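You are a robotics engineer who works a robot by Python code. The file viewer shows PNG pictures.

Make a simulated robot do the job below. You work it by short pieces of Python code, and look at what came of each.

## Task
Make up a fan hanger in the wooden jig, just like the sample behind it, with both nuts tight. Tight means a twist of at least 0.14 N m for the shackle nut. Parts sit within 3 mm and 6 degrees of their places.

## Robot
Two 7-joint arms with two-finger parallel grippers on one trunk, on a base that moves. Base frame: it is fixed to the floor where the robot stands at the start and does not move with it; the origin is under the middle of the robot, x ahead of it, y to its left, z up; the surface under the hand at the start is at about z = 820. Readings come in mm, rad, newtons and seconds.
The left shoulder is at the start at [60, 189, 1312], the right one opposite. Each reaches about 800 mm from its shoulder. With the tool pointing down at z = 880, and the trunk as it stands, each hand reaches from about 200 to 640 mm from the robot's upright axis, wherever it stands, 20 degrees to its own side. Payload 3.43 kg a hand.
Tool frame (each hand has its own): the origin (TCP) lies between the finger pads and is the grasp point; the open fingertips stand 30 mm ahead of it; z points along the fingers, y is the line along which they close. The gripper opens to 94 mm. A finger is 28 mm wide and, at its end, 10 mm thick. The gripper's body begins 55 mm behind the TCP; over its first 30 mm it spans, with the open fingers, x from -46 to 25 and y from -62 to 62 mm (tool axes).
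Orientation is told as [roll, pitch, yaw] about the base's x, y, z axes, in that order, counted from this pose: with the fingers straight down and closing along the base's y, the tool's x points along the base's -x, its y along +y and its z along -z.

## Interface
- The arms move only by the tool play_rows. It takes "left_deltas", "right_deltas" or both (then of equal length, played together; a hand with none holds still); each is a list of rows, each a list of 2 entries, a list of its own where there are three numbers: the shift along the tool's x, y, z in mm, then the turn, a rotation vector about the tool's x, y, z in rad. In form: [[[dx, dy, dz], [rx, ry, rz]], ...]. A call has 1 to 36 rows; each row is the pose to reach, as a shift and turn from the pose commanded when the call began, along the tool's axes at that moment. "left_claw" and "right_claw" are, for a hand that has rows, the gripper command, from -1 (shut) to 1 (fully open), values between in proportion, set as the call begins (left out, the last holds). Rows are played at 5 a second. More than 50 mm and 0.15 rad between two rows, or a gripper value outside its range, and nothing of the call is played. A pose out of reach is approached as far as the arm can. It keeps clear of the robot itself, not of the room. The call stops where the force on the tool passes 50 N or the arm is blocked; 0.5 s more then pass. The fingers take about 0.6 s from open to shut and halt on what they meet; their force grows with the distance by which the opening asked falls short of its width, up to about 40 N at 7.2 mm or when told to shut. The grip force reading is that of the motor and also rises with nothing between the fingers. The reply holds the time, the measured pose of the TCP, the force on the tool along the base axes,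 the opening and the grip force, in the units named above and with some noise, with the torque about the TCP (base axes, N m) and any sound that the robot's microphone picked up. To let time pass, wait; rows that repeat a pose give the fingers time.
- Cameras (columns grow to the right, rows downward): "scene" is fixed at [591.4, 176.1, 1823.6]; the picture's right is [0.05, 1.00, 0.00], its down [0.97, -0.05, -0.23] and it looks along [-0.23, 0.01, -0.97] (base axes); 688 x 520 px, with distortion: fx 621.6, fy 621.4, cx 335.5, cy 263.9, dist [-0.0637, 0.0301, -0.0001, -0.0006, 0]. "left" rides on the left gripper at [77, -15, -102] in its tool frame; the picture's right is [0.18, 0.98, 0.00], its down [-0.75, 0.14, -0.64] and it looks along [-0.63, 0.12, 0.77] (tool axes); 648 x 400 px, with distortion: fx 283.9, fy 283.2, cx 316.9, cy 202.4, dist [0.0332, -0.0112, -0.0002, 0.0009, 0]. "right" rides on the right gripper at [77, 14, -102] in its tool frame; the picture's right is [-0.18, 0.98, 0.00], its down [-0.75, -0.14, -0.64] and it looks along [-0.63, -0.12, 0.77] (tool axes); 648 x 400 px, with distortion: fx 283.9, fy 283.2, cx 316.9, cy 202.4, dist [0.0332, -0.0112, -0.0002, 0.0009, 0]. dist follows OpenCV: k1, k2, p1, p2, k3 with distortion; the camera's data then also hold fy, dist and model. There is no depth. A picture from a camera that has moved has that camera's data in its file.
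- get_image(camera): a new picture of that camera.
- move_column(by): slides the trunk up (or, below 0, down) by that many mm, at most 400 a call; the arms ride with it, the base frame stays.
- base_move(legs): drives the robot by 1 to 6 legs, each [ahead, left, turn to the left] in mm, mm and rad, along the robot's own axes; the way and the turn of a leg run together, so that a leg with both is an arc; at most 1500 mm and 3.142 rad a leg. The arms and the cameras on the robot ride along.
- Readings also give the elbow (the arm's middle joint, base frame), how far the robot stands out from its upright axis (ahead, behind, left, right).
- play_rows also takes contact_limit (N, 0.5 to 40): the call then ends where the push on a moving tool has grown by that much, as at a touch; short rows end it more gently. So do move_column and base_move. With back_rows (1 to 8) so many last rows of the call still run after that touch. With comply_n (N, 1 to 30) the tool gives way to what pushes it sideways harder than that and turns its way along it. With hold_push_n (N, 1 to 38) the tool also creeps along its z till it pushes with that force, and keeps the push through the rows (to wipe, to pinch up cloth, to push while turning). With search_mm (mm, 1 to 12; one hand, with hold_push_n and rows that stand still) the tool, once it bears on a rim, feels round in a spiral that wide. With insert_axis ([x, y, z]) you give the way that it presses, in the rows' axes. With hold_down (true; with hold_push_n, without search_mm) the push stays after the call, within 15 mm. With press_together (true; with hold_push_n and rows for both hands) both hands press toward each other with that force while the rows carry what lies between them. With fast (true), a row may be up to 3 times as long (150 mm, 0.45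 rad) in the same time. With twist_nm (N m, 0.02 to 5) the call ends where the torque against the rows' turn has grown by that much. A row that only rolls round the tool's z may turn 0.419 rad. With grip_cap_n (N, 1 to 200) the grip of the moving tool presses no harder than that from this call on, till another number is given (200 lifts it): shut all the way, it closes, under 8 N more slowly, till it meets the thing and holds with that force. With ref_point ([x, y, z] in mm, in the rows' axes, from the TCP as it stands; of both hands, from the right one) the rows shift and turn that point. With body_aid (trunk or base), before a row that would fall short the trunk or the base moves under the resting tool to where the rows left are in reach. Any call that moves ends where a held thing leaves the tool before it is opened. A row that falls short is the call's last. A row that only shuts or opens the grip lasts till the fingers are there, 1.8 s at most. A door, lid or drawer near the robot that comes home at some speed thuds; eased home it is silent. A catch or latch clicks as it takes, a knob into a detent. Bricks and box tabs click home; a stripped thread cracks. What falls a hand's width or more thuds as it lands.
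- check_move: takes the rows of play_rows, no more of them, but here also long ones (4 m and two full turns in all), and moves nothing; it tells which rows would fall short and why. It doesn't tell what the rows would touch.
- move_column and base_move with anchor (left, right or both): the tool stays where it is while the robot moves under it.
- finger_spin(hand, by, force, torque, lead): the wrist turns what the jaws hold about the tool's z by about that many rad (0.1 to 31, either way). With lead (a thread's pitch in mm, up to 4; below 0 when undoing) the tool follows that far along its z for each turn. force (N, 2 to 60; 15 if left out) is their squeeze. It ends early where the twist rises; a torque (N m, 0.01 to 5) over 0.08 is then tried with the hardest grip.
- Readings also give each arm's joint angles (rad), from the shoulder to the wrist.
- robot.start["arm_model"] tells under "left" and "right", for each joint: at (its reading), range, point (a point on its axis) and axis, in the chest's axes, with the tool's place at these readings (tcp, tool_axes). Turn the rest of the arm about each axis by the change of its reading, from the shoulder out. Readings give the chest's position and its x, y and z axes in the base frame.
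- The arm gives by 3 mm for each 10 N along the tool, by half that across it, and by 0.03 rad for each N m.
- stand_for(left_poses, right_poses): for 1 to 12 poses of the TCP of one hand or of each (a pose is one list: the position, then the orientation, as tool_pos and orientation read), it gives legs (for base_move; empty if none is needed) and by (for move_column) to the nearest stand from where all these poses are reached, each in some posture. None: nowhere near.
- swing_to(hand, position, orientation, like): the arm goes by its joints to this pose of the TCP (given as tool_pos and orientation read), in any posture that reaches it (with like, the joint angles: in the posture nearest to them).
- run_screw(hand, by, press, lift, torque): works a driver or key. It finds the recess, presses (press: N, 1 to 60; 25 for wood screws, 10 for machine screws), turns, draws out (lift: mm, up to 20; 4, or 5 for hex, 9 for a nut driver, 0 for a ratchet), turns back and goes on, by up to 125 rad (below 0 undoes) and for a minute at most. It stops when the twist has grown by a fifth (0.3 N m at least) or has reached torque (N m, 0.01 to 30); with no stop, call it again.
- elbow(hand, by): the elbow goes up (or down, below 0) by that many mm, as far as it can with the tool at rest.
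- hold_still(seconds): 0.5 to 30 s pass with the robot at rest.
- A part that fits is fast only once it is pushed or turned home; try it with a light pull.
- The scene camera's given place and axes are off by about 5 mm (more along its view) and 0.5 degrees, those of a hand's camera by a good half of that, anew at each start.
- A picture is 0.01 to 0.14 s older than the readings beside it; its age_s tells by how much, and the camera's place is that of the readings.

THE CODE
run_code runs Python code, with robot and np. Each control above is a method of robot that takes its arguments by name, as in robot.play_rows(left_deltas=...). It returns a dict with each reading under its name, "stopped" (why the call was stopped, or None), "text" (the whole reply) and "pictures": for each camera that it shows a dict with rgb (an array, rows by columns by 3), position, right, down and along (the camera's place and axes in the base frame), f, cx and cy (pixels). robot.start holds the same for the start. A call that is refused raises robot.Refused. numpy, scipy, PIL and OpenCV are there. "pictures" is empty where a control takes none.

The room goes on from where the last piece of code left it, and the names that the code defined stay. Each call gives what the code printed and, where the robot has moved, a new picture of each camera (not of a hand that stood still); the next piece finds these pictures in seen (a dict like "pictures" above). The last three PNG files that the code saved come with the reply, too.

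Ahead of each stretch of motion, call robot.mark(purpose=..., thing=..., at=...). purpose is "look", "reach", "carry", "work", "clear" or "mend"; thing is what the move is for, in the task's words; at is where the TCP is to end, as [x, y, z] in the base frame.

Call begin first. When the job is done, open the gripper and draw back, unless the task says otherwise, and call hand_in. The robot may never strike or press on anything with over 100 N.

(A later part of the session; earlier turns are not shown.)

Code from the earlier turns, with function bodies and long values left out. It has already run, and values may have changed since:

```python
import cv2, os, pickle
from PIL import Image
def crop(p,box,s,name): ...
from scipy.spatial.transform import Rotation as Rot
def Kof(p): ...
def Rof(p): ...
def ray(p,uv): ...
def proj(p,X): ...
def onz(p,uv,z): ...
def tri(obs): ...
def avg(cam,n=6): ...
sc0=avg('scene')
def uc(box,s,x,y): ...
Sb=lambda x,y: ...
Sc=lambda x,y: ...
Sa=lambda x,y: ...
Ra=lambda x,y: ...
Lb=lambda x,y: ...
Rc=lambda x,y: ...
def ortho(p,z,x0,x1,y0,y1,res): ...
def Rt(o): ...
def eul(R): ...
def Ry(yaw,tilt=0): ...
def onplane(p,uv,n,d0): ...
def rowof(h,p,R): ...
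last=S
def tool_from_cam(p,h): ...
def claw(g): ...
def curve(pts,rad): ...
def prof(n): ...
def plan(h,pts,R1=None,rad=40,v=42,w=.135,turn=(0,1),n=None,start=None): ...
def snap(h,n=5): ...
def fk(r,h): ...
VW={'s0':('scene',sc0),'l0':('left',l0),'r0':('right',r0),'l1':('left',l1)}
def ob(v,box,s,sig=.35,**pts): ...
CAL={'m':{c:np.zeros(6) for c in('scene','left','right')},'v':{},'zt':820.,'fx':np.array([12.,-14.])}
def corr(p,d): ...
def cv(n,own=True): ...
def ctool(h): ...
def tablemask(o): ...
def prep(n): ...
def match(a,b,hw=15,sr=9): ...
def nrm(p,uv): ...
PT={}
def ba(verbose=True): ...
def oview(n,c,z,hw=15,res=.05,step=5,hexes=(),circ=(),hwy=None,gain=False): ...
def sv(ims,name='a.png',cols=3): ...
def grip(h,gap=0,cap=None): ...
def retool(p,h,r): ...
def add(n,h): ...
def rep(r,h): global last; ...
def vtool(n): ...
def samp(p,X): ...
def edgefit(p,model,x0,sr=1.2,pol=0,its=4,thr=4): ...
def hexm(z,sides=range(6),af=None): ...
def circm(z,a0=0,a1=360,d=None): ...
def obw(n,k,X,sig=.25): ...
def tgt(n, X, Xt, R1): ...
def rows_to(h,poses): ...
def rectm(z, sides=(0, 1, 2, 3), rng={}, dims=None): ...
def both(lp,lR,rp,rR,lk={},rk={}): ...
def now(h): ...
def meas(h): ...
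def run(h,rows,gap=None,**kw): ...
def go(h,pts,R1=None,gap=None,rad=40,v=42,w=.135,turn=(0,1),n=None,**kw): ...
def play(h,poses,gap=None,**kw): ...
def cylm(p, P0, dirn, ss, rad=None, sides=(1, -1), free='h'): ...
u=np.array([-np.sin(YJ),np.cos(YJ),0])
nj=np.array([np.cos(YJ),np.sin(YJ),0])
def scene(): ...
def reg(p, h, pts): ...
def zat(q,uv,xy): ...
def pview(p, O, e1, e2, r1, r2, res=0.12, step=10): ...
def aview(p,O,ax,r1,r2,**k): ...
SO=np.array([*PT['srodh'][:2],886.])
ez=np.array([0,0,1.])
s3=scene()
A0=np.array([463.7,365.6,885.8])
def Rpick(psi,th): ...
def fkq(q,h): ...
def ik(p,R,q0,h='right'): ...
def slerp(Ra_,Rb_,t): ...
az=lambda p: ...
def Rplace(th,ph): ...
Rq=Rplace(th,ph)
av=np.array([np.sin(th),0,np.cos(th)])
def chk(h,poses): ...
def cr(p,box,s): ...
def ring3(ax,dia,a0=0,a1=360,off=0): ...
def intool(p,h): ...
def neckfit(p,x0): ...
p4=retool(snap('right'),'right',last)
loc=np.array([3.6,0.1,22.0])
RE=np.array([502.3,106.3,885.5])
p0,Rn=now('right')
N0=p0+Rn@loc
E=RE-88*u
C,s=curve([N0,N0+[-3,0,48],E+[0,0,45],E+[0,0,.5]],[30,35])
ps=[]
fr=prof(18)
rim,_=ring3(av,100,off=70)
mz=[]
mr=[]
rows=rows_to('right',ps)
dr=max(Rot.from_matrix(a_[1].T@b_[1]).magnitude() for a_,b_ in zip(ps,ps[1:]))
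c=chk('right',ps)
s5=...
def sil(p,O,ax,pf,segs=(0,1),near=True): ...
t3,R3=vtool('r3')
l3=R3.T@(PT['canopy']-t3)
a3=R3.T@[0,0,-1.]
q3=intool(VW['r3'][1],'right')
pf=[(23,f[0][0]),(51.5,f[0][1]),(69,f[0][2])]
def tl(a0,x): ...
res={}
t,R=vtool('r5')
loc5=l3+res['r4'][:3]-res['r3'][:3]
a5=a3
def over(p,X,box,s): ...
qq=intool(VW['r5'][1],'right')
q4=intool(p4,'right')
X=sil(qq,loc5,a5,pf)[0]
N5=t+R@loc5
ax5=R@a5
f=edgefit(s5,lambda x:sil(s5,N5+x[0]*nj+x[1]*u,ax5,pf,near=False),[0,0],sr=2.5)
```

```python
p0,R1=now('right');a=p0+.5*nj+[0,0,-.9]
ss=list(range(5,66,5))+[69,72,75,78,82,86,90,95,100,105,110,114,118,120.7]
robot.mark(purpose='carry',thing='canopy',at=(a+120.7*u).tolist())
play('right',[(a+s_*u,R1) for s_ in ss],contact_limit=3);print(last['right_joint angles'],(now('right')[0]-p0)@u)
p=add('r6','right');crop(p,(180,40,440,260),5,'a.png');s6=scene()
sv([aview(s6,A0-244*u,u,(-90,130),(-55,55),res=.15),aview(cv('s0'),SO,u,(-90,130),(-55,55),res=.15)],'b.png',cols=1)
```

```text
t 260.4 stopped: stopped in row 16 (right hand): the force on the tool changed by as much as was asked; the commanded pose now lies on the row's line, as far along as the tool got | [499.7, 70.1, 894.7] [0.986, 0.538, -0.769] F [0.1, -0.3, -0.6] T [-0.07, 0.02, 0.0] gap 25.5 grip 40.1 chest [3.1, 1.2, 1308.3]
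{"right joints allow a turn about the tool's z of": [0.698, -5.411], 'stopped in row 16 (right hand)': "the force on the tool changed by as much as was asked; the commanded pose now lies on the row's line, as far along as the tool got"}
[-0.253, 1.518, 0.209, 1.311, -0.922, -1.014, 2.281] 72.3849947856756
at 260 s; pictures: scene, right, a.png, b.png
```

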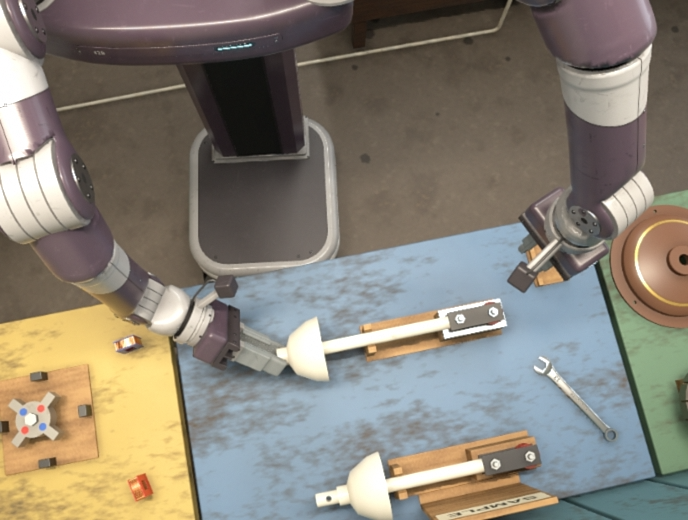

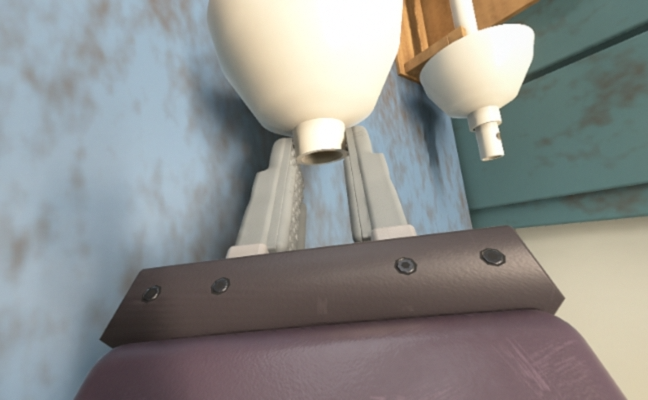

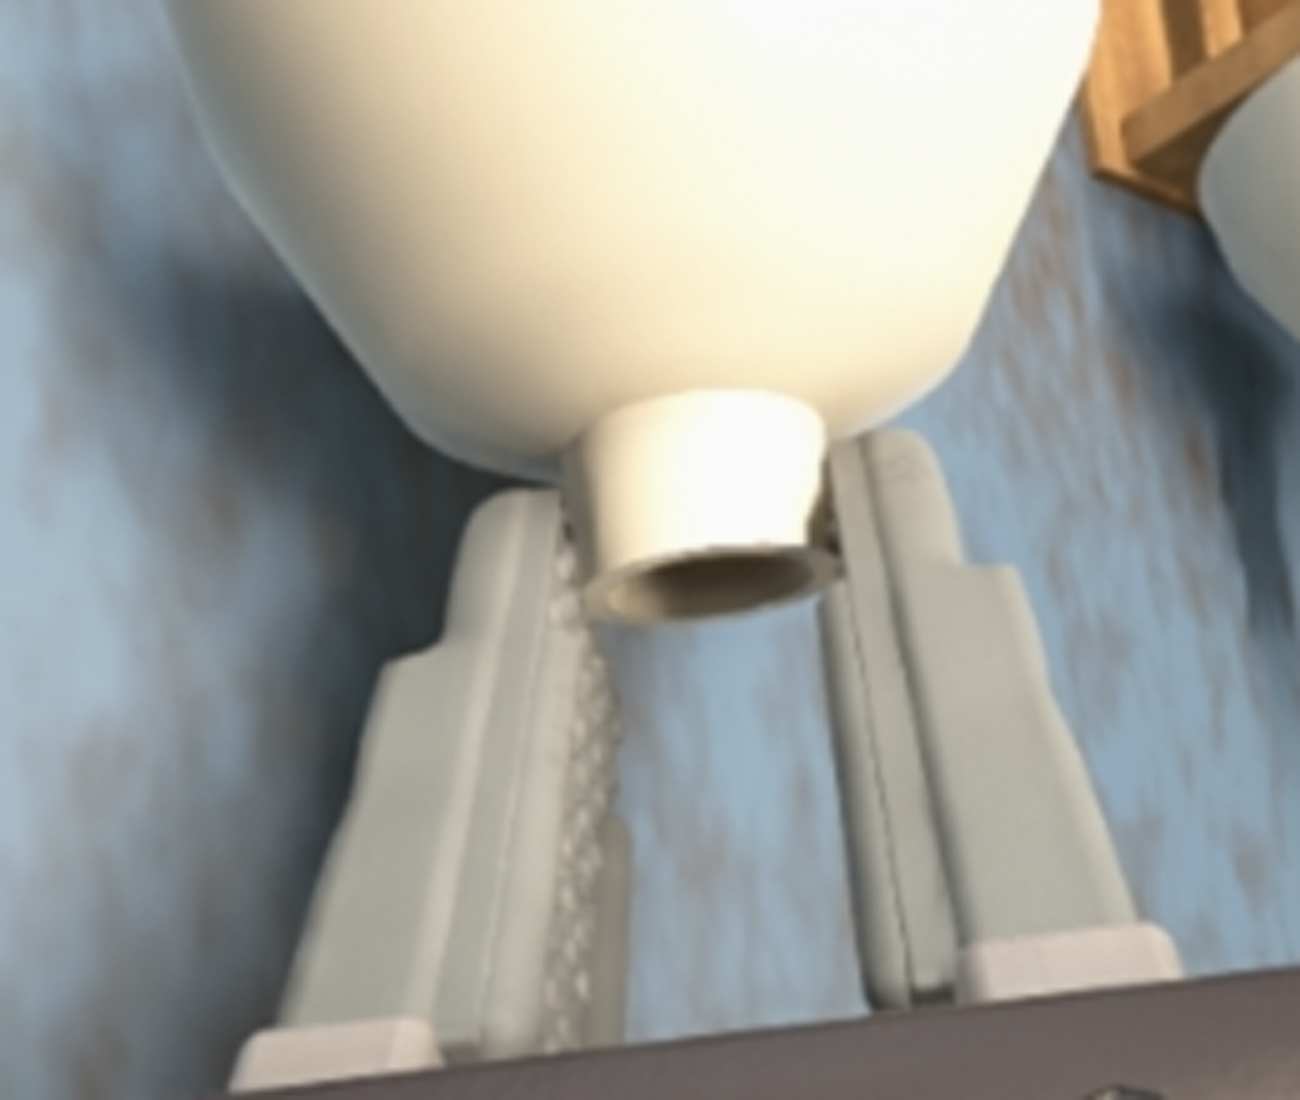

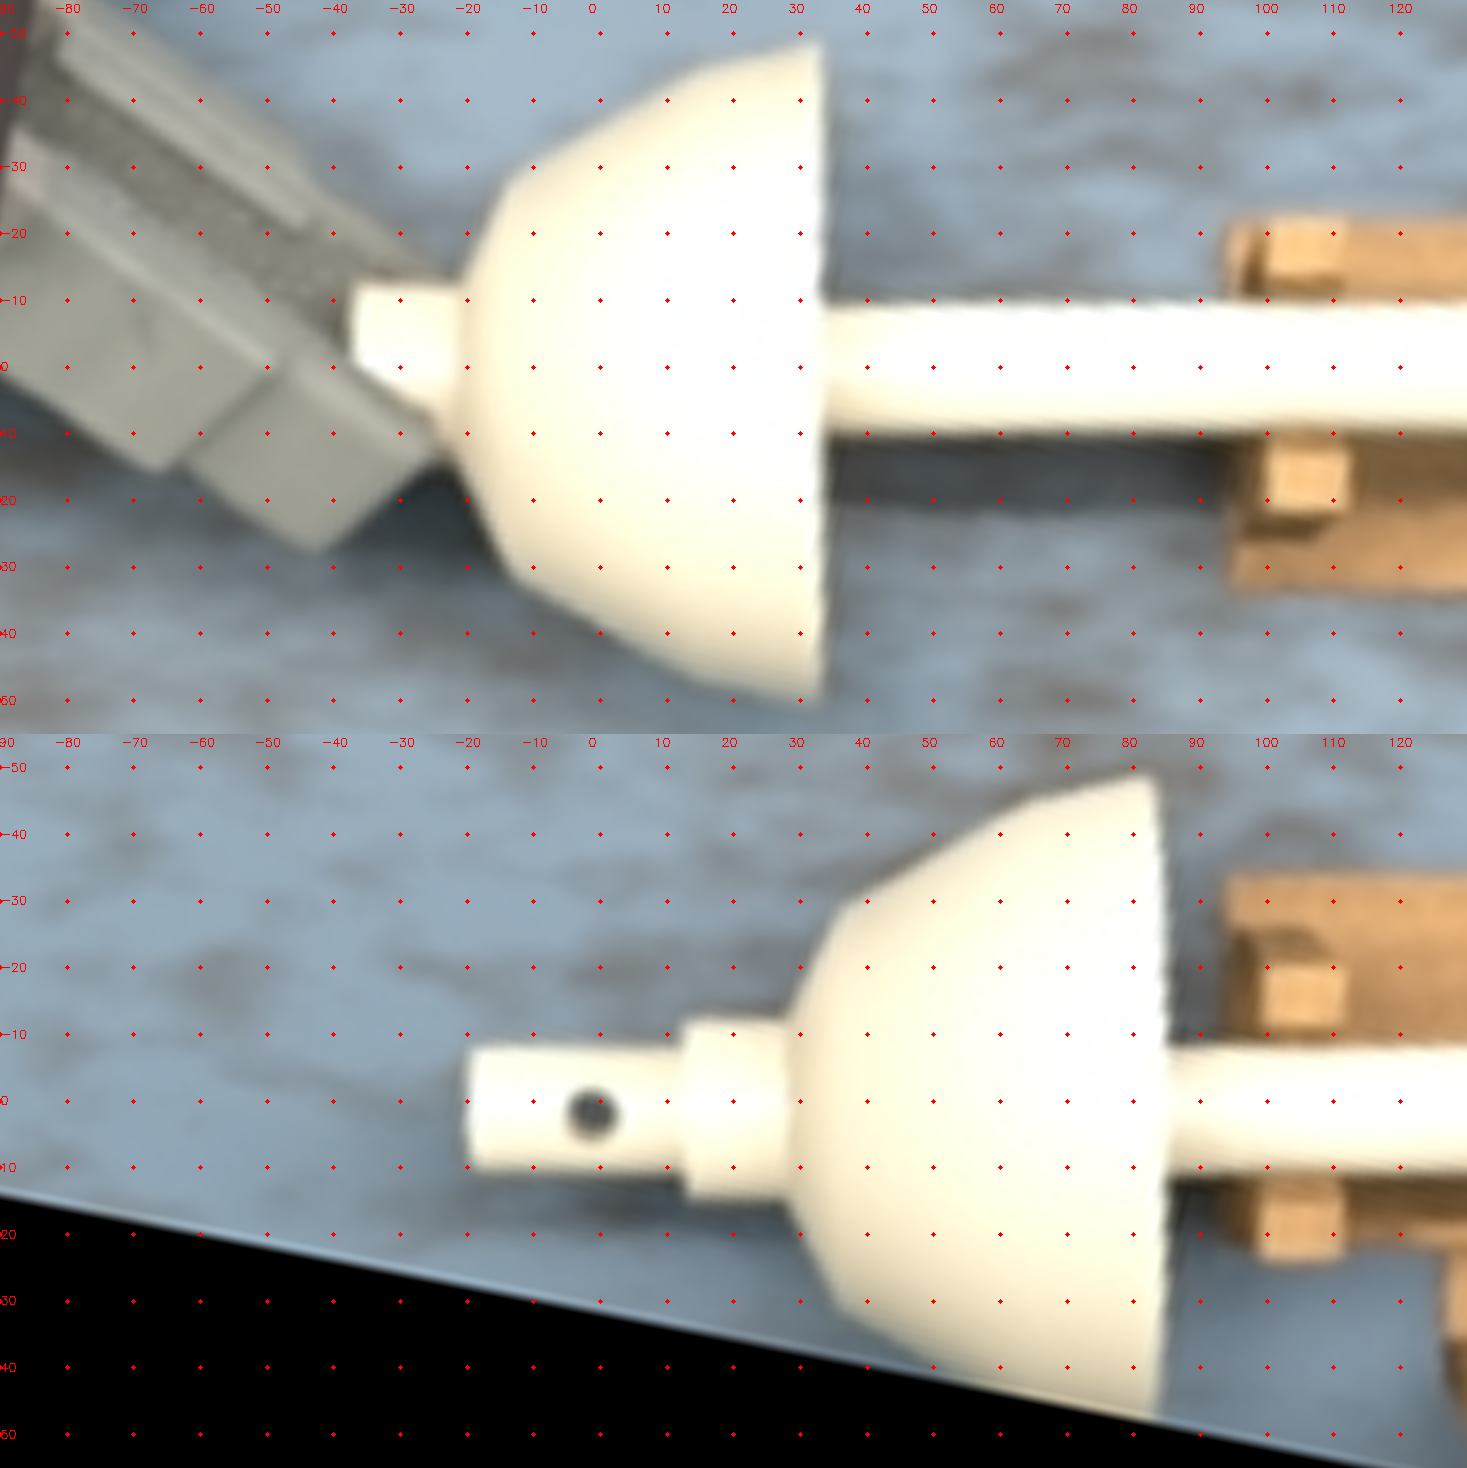

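```python
print([match('r6',b) for b in('s0','r0','r5','l8','r1')]);ba(False)
s6=corr(dict(sc0,rgb=s6['rgb']),CAL['m']['scene'])
t,R=vtool('r6');N6=t+R@loc5;ax6=R@a5;print(t,'rel',(N6-RE)@u,(N6-RE)@nj,(N6-RE)[2],'axis',np.degrees(ax6@nj),np.degrees(ax6[2]))
print('scene',edgefit(s6,lambda x:sil(s6,N6+x[0]*nj+x[1]*u,ax6,pf,near=False),[0,0],sr=2.5))
print('neck side',edgefit(s6,cylm(s6,RE,u,np.linspace(-16,-5,12),rad=13.55,sides=(-1,)),[0,0],sr=2.5))
print('rod',edgefit(s6,cylm(s6,RE,u,np.r_[np.linspace(58,105,25),np.linspace(140,225,20)]),[0,0,9.5],sr=2.5))
print('sample',edgefit(s6,lambda x:sil(s6,SO+14*u+x[0]*nj+x[1]*u,u,pf,segs=(0,),near=False),[0,0],sr=2.5),edgefit(s6,circm(894.7),[*SO[:2],8],sr=2.5),SO)
q=cv('r6');print('sample rod z',edgefit(q,cylm(q,SO,u,np.r_[np.linspace(-16,8,15),np.linspace(120,150,10)],free='v'),[0,0,9.5],sr=2.5))
```

```text
[18, 25, 12, 0, 5]
pt rms 0.7225962235687217 []
scene [-2.381 -3.994 -7.361  3.865 -2.004  0.582]
left [-0.315 -1.659 -2.469  0.72  -1.789 -1.933]
right [-1.958  1.015 -1.252  1.139 -5.205 -5.21 ]
zt 820.0101041135459 [ 13.065 -13.899]
r3 [ 0.498  0.718 -0.354 -0.075  1.1    0.541]
r5 [ 0.199 -0.659 -0.354  0.934  0.117  0.221]
r6 [-0.864  1.077 -0.042  0.086 -0.745 -2.15 ]
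[499.035  69.07  893.942] rel -17.768293274948473 0.0488323242641201 0.11555185718236771 axis 0.022514171298769727 0.07183095145964795
scene (array([ 0.895, -0.036]), 0.28, 40, 40)
neck side (array([1.568, 4.14 ]), 0.09, 12, 12)
rod (array([ 0.074, -0.316,  9.475]), 0.17, 90, 90)
sample (array([ 1.225, -1.015]), 0.51, 19, 20) (array([711.765, 155.255,   7.201]), 0.17, 40, 40) [710.661 156.007 886.   ]
sample rod z (array([ 1.095, -0.088,  9.675]), 0.39, 48, 50)
at 260 s; pictures: none, as the robot has not moved
```

```python
p0,R1=now('right');a=p0-.9*nj+[0,0,.9]
ss=[0,1.5,3.5,6,10,14,18,23,28,33,38,43,47,49.8]
play('right',[(a+s_*u,R1) for s_ in ss],contact_limit=4);print((now('right')[0]-p0)@u)
p=add('r7','right');crop(p,(180,40,440,260),5,'a.png');s7=scene()
SO=np.array([711.7,155.3,886.])
sv([aview(s7,A0-244*u,u,(-90,130),(-55,55),res=.15),aview(s7,SO,u,(-90,130),(-55,55),res=.15)],'b.png',cols=1)
```

```text
t 263.5 stopped: None | [491.5, 117.5, 894.4] [0.989, 0.539, -0.767] F [0.6, -0.8, 3.1] T [0.03, -0.02, -0.03] gap 25.5 grip 40.3 chest [2.8, 1.2, 1308.3]
{"right joints allow a turn about the tool's z of": [0.698, -5.411]}
48.089389416657426
at 264 s; pictures: scene, right, a.png, b.png
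```

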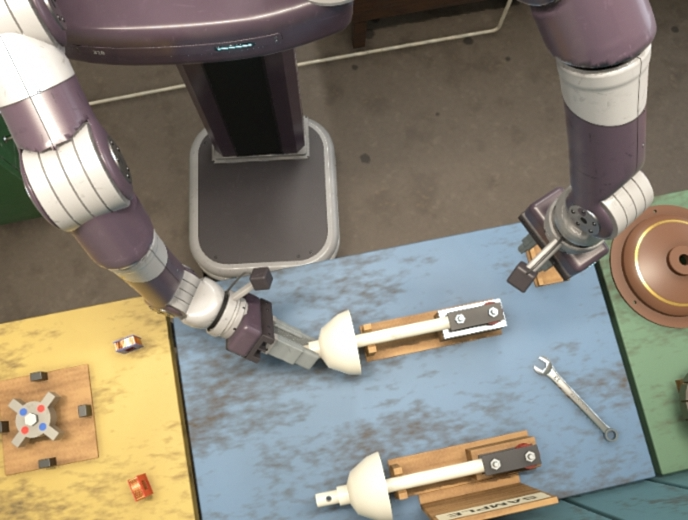

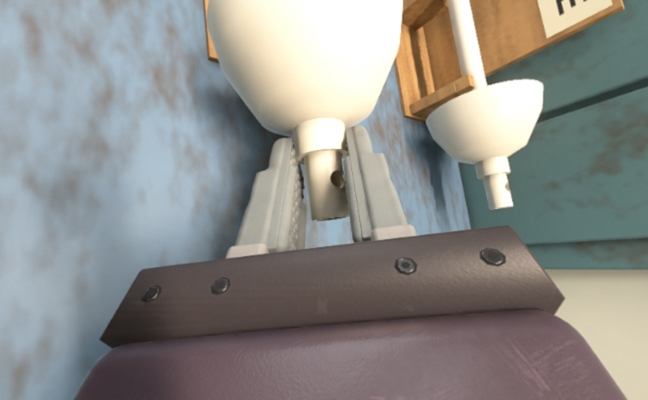

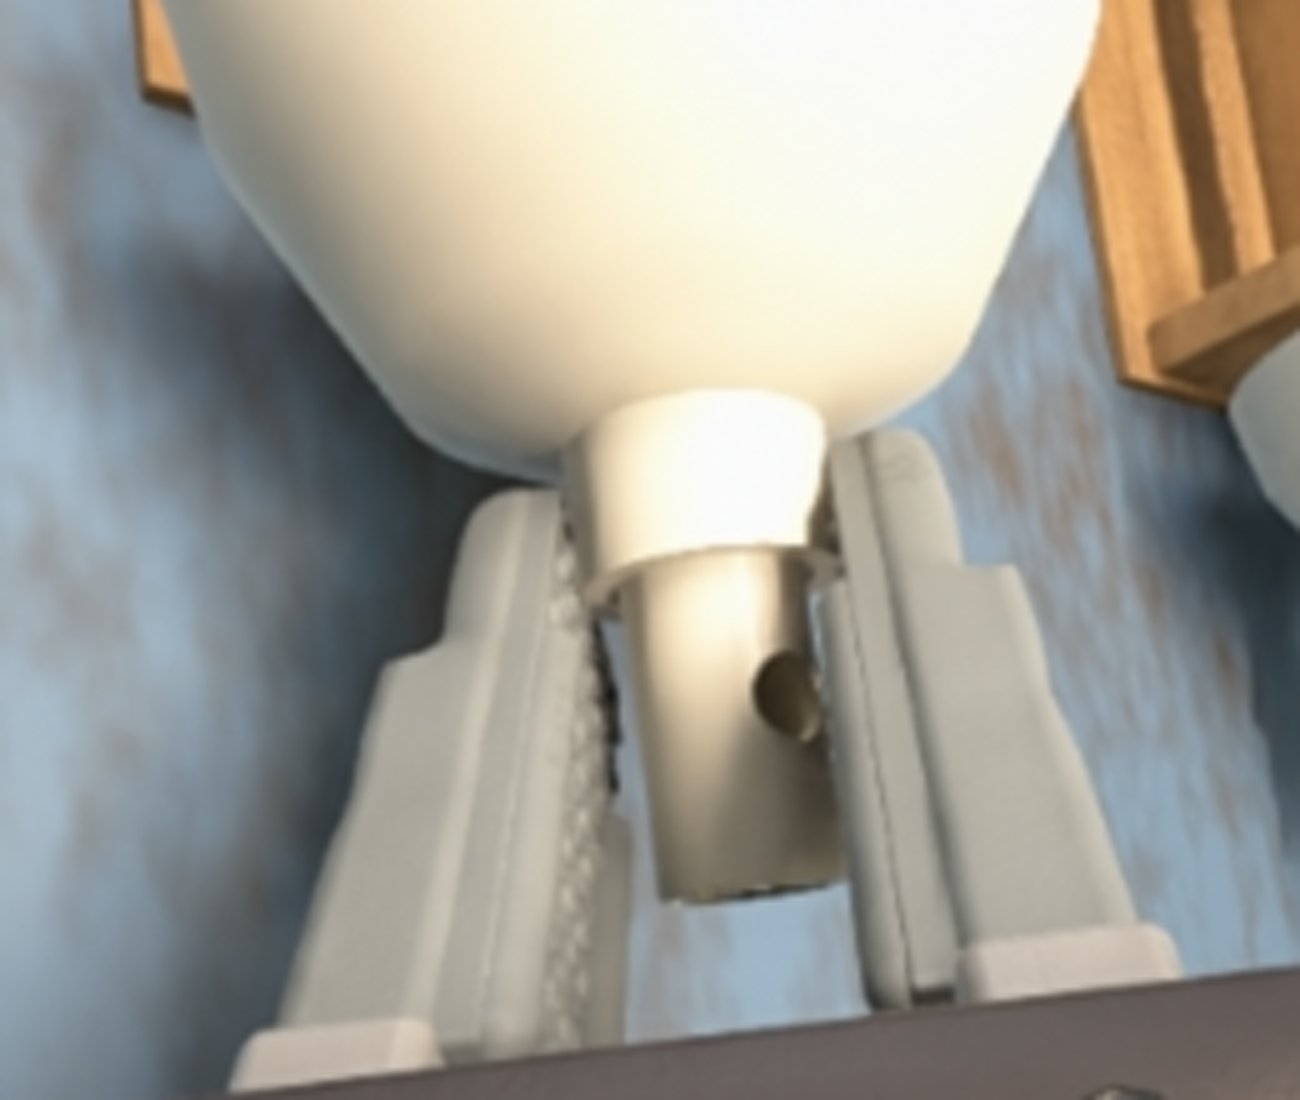

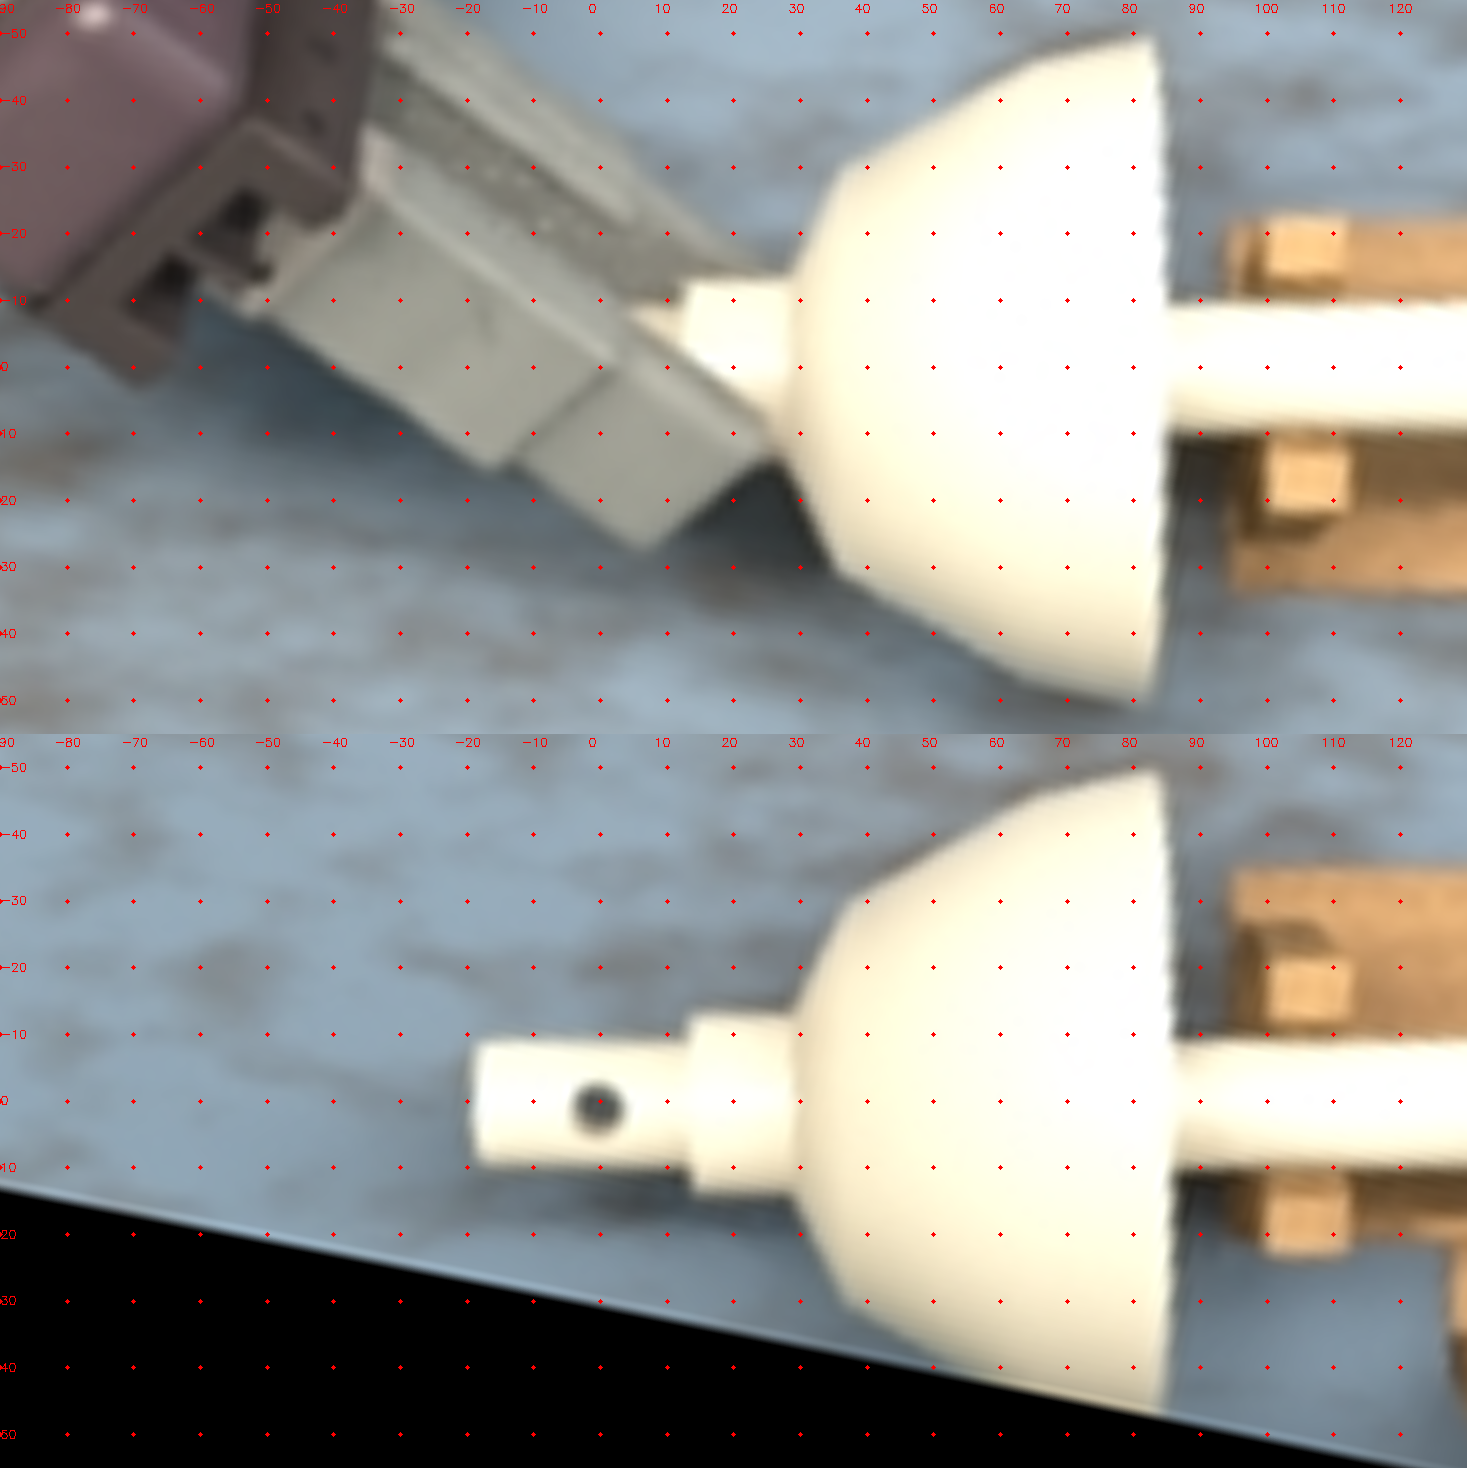

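```python
p0,R1=now('right');e1=p0-75*R1[:,2];e2=e1+[-45,-45,95]
print(chk('right',[(e1,R1),(e2,R1)]))
robot.mark(purpose='clear',thing='canopy',at=e2.tolist())
grip('right',44)
add('r8','right')
go('right',[e1,e2],None,rad=22,v=30)
p=add('r9','right');s9=scene()
sv([aview(s9,A0-244*u,u,(-30,330),(-55,55),res=.2),aview(s9,SO,u,(-30,330),(-55,55),res=.2)],'b.png',cols=1)
pl=snap('left')
sv([cr(s3,(420,285,520,350),8),cr(s9,(420,285,520,350),8),cr(VW['r8'][1],(200,60,440,230),3),cr(pl,(230,0,350,65),6.6)],'a.png',cols=2)
```

```text
every row is in reach
t 264.1 stopped: None | [490.2, 118.6, 893.4] [0.988, 0.538, -0.766] F [-0.5, 0.1, -1.1] T [-0.01, -0.01, 0.0] gap 44.1 grip 0.1 chest [3.2, 1.6, 1308.2]
{'left_mean force': [0.54, -0.31, 0.4], 'right_mean force': [0.19, -0.62, 0.78], "right joints allow a turn about the tool's z of": [0.698, -5.411]}
t 266.2 stopped: None | [418.5, 11.6, 1024.8] [0.991, 0.536, -0.769] F [-0.1, -0.1, 0.4] T [-0.01, -0.01, -0.05] gap 44.1 grip 0.1 chest [2.8, 1.0, 1308.3]
{"right joints allow a turn about the tool's z of": [0.873, -5.236]}
at 266 s; pictures: scene, right, b.png, a.png
```

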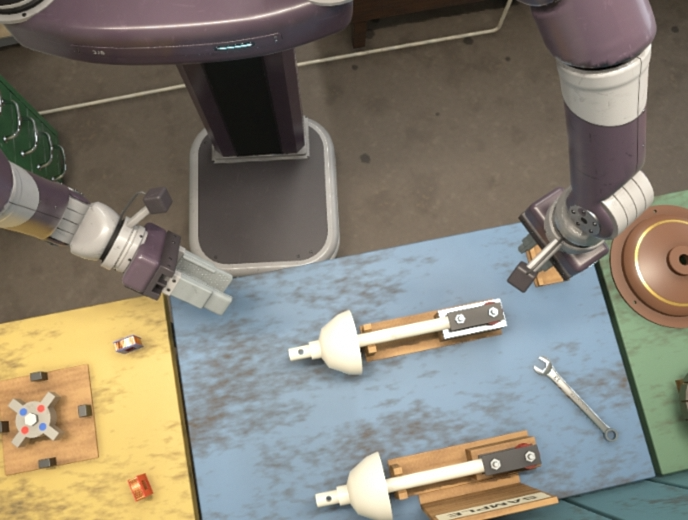

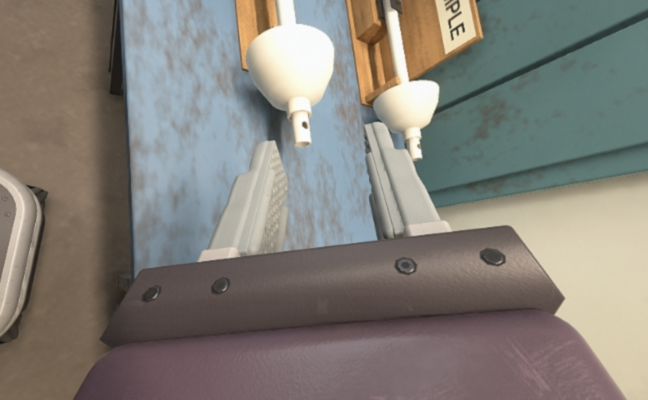

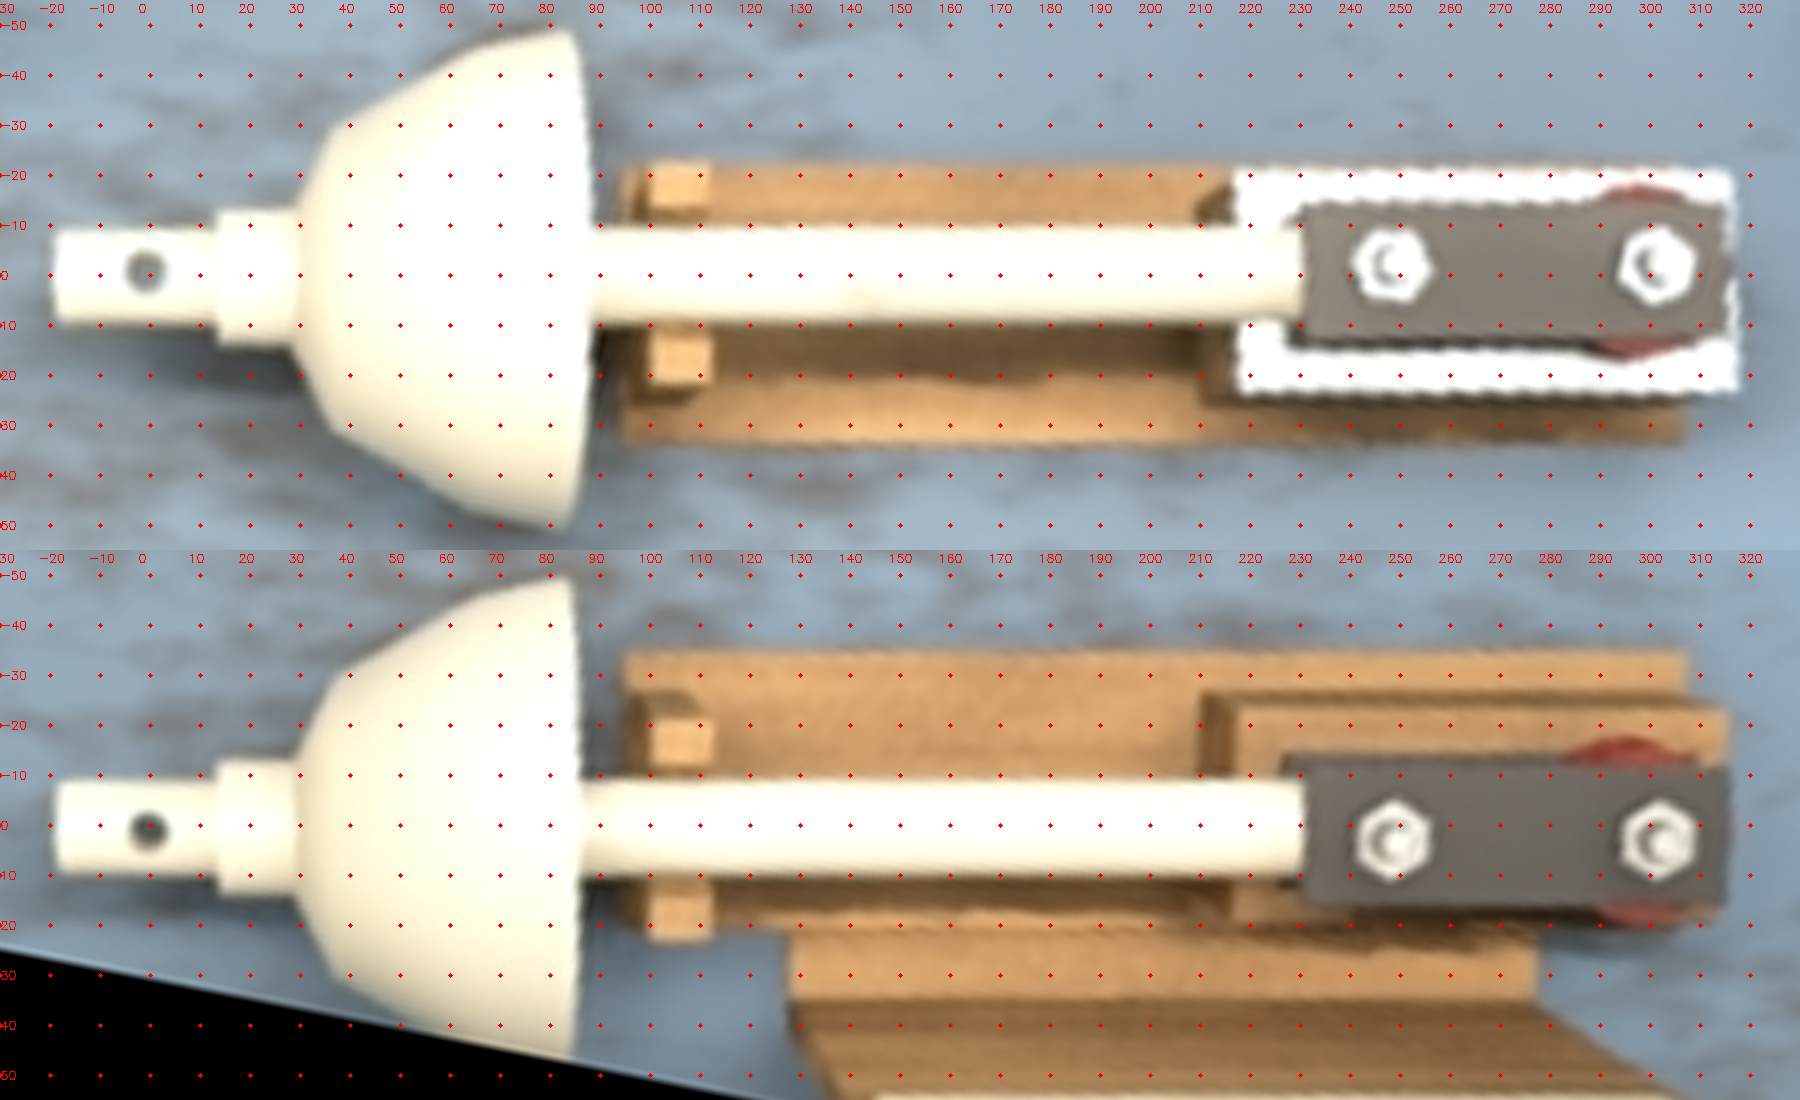

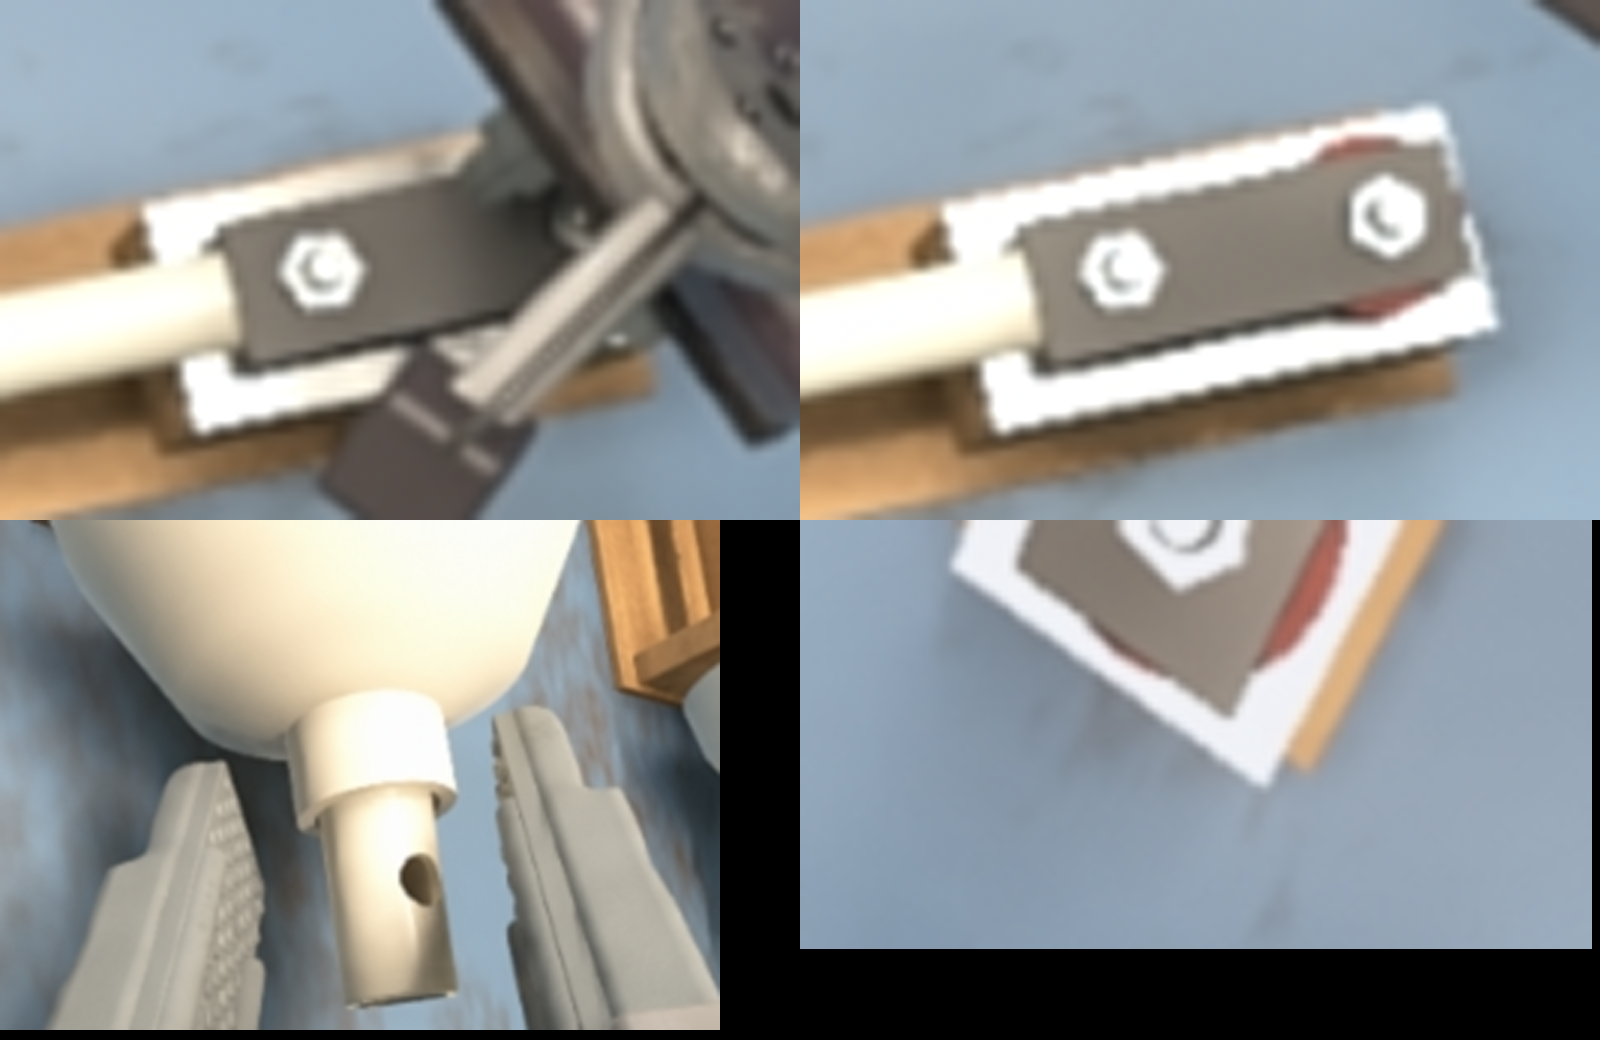

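```python
print([match('r9',b) for b in('s0','r0')],[match('r8',b) for b in('s0','r0')]);ba(False)
s9=corr(dict(sc0,rgb=s9['rgb']),CAL['m']['scene']);s5=corr(dict(sc0,rgb=s5['rgb']),CAL['m']['scene'])
O=RE+32*u+[0,0,.3]
def rimm(O,a0,a1):
    def m(x):
        ax=tl(u,[x[0],x[1]]);e2=np.cross(ax,ez);e2/=np.linalg.norm(e2);e1=np.cross(e2,ax);a=np.radians(np.r_[np.linspace(-a1,-a0,20),np.linspace(a0,a1,20)])
        return O+x[2]*u+ax*69.5+49.8*(np.cos(a)[:,None]*e1+np.sin(a)[:,None]*e2),np.tile(ax,(40,1))
    return m
print('mine  tilt,yaw,shift',edgefit(s9,rimm(O,16,75),[-3,0,0],sr=2.5,pol=-1))
print('sample',edgefit(s9,rimm(SO+14*u,16,58),[0,0,0],sr=2.5,pol=-1))
q=cv('r9');print('r9',edgefit(q,lambda x:sil(q,O+x[1]*u,tl(u,[x[0],0]),pf,near=False),[-3,0],sr=2.5))
print('rod z',edgefit(q,cylm(q,RE,u,np.linspace(3,25,12),rad=9.5,free='v'),[0,0],sr=2))
for s_ in(s5,s9): print(edgefit(s_,rectm(898,rng={0:(-.45,.1),2:(-.1,.45)},dims=(28,84)),[460,391.3,8.4],sr=1.5))
df=np.abs(s9['rgb'].astype(int)-sc0['rgb'].astype(int)).max(2);Image.fromarray(np.clip(df*4,0,255).astype(np.uint8)).resize((1376,1040)).save('a.png')
```

```text
[55, 46] [11, 8]
pt rms 0.7223994319575986 []
scene [-2.395 -4.06  -7.054  3.812 -1.922  0.755]
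left [-0.293 -1.699 -2.394  0.723 -1.897 -1.798]
right [-1.827  0.974 -1.415  0.819 -5.802 -5.362]
zt 819.9698571123661 [ 13.091 -13.882]
r7 [-0.  0.  0.  0.  0. -0.]
r8 [ 0.451 -0.207  0.151  0.003  0.525  0.326]
r9 [ 0.016  0.565 -0.767 -0.64  -1.206 -0.617]
mine  tilt,yaw,shift (array([-3.84 ,  0.267, -0.595]), 0.19, 40, 40)
sample (array([-0.243,  0.092, -0.377]), 0.15, 40, 40)
r9 (array([-1.958, -1.212]), 0.31, 39, 40)
rod z (array([1.053, 1.932]), 0.04, 9, 24)
(array([460.703, 391.135,   8.759]), 0.62, 56, 64)
(array([460.766, 391.088,   8.061]), 0.56, 53, 64)
at 266 s; pictures: a.png
```

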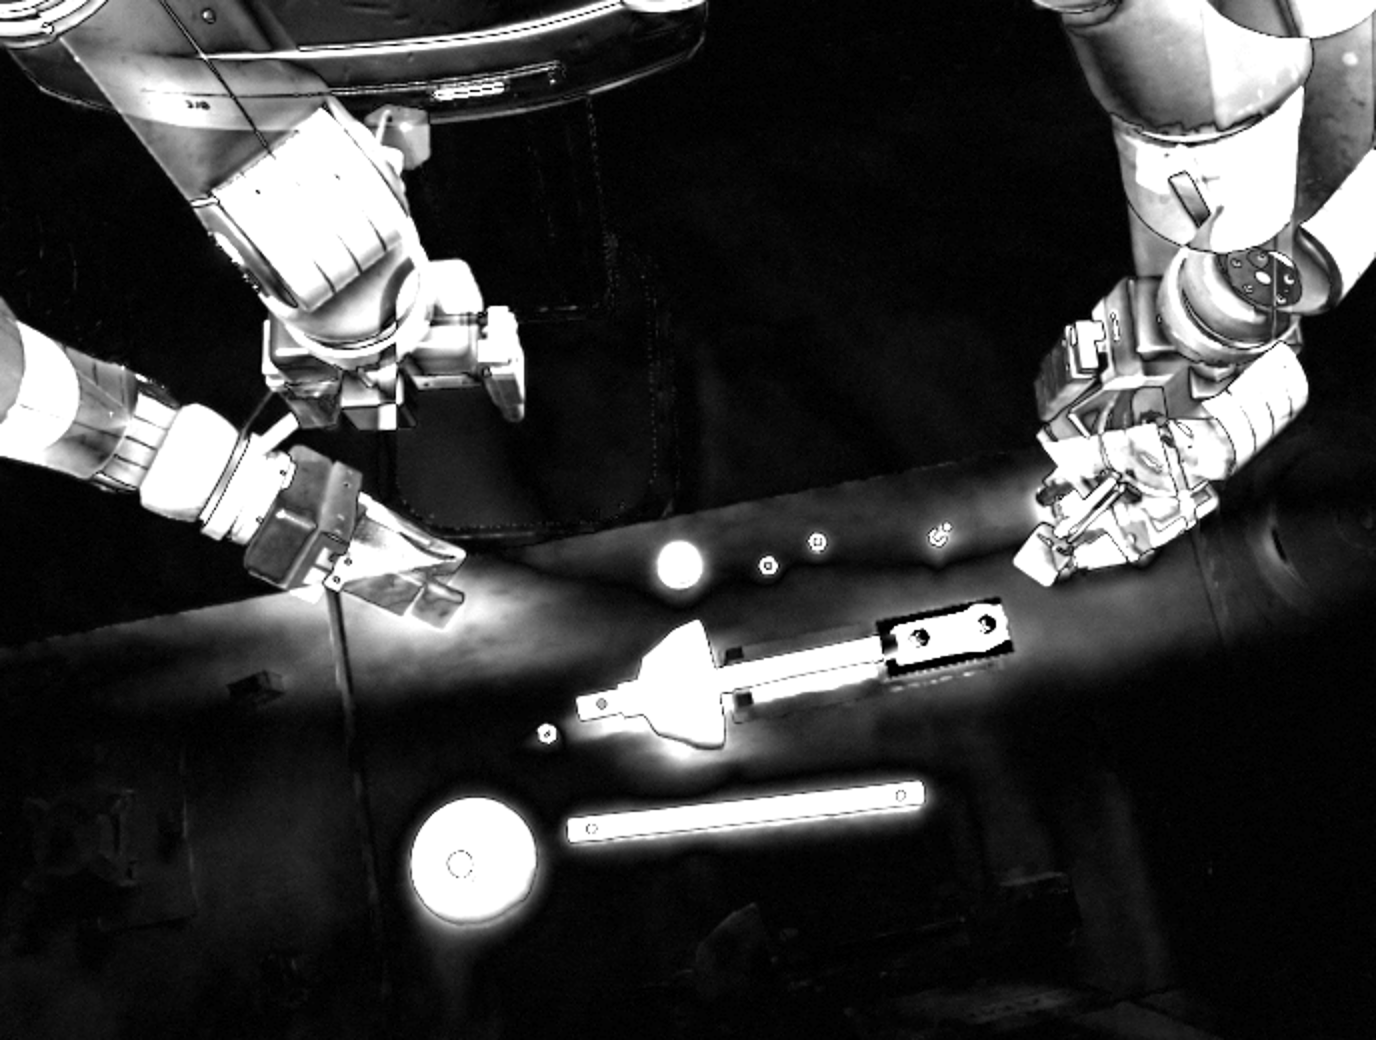

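Request:
hand_in()

```text
Handed in.
```

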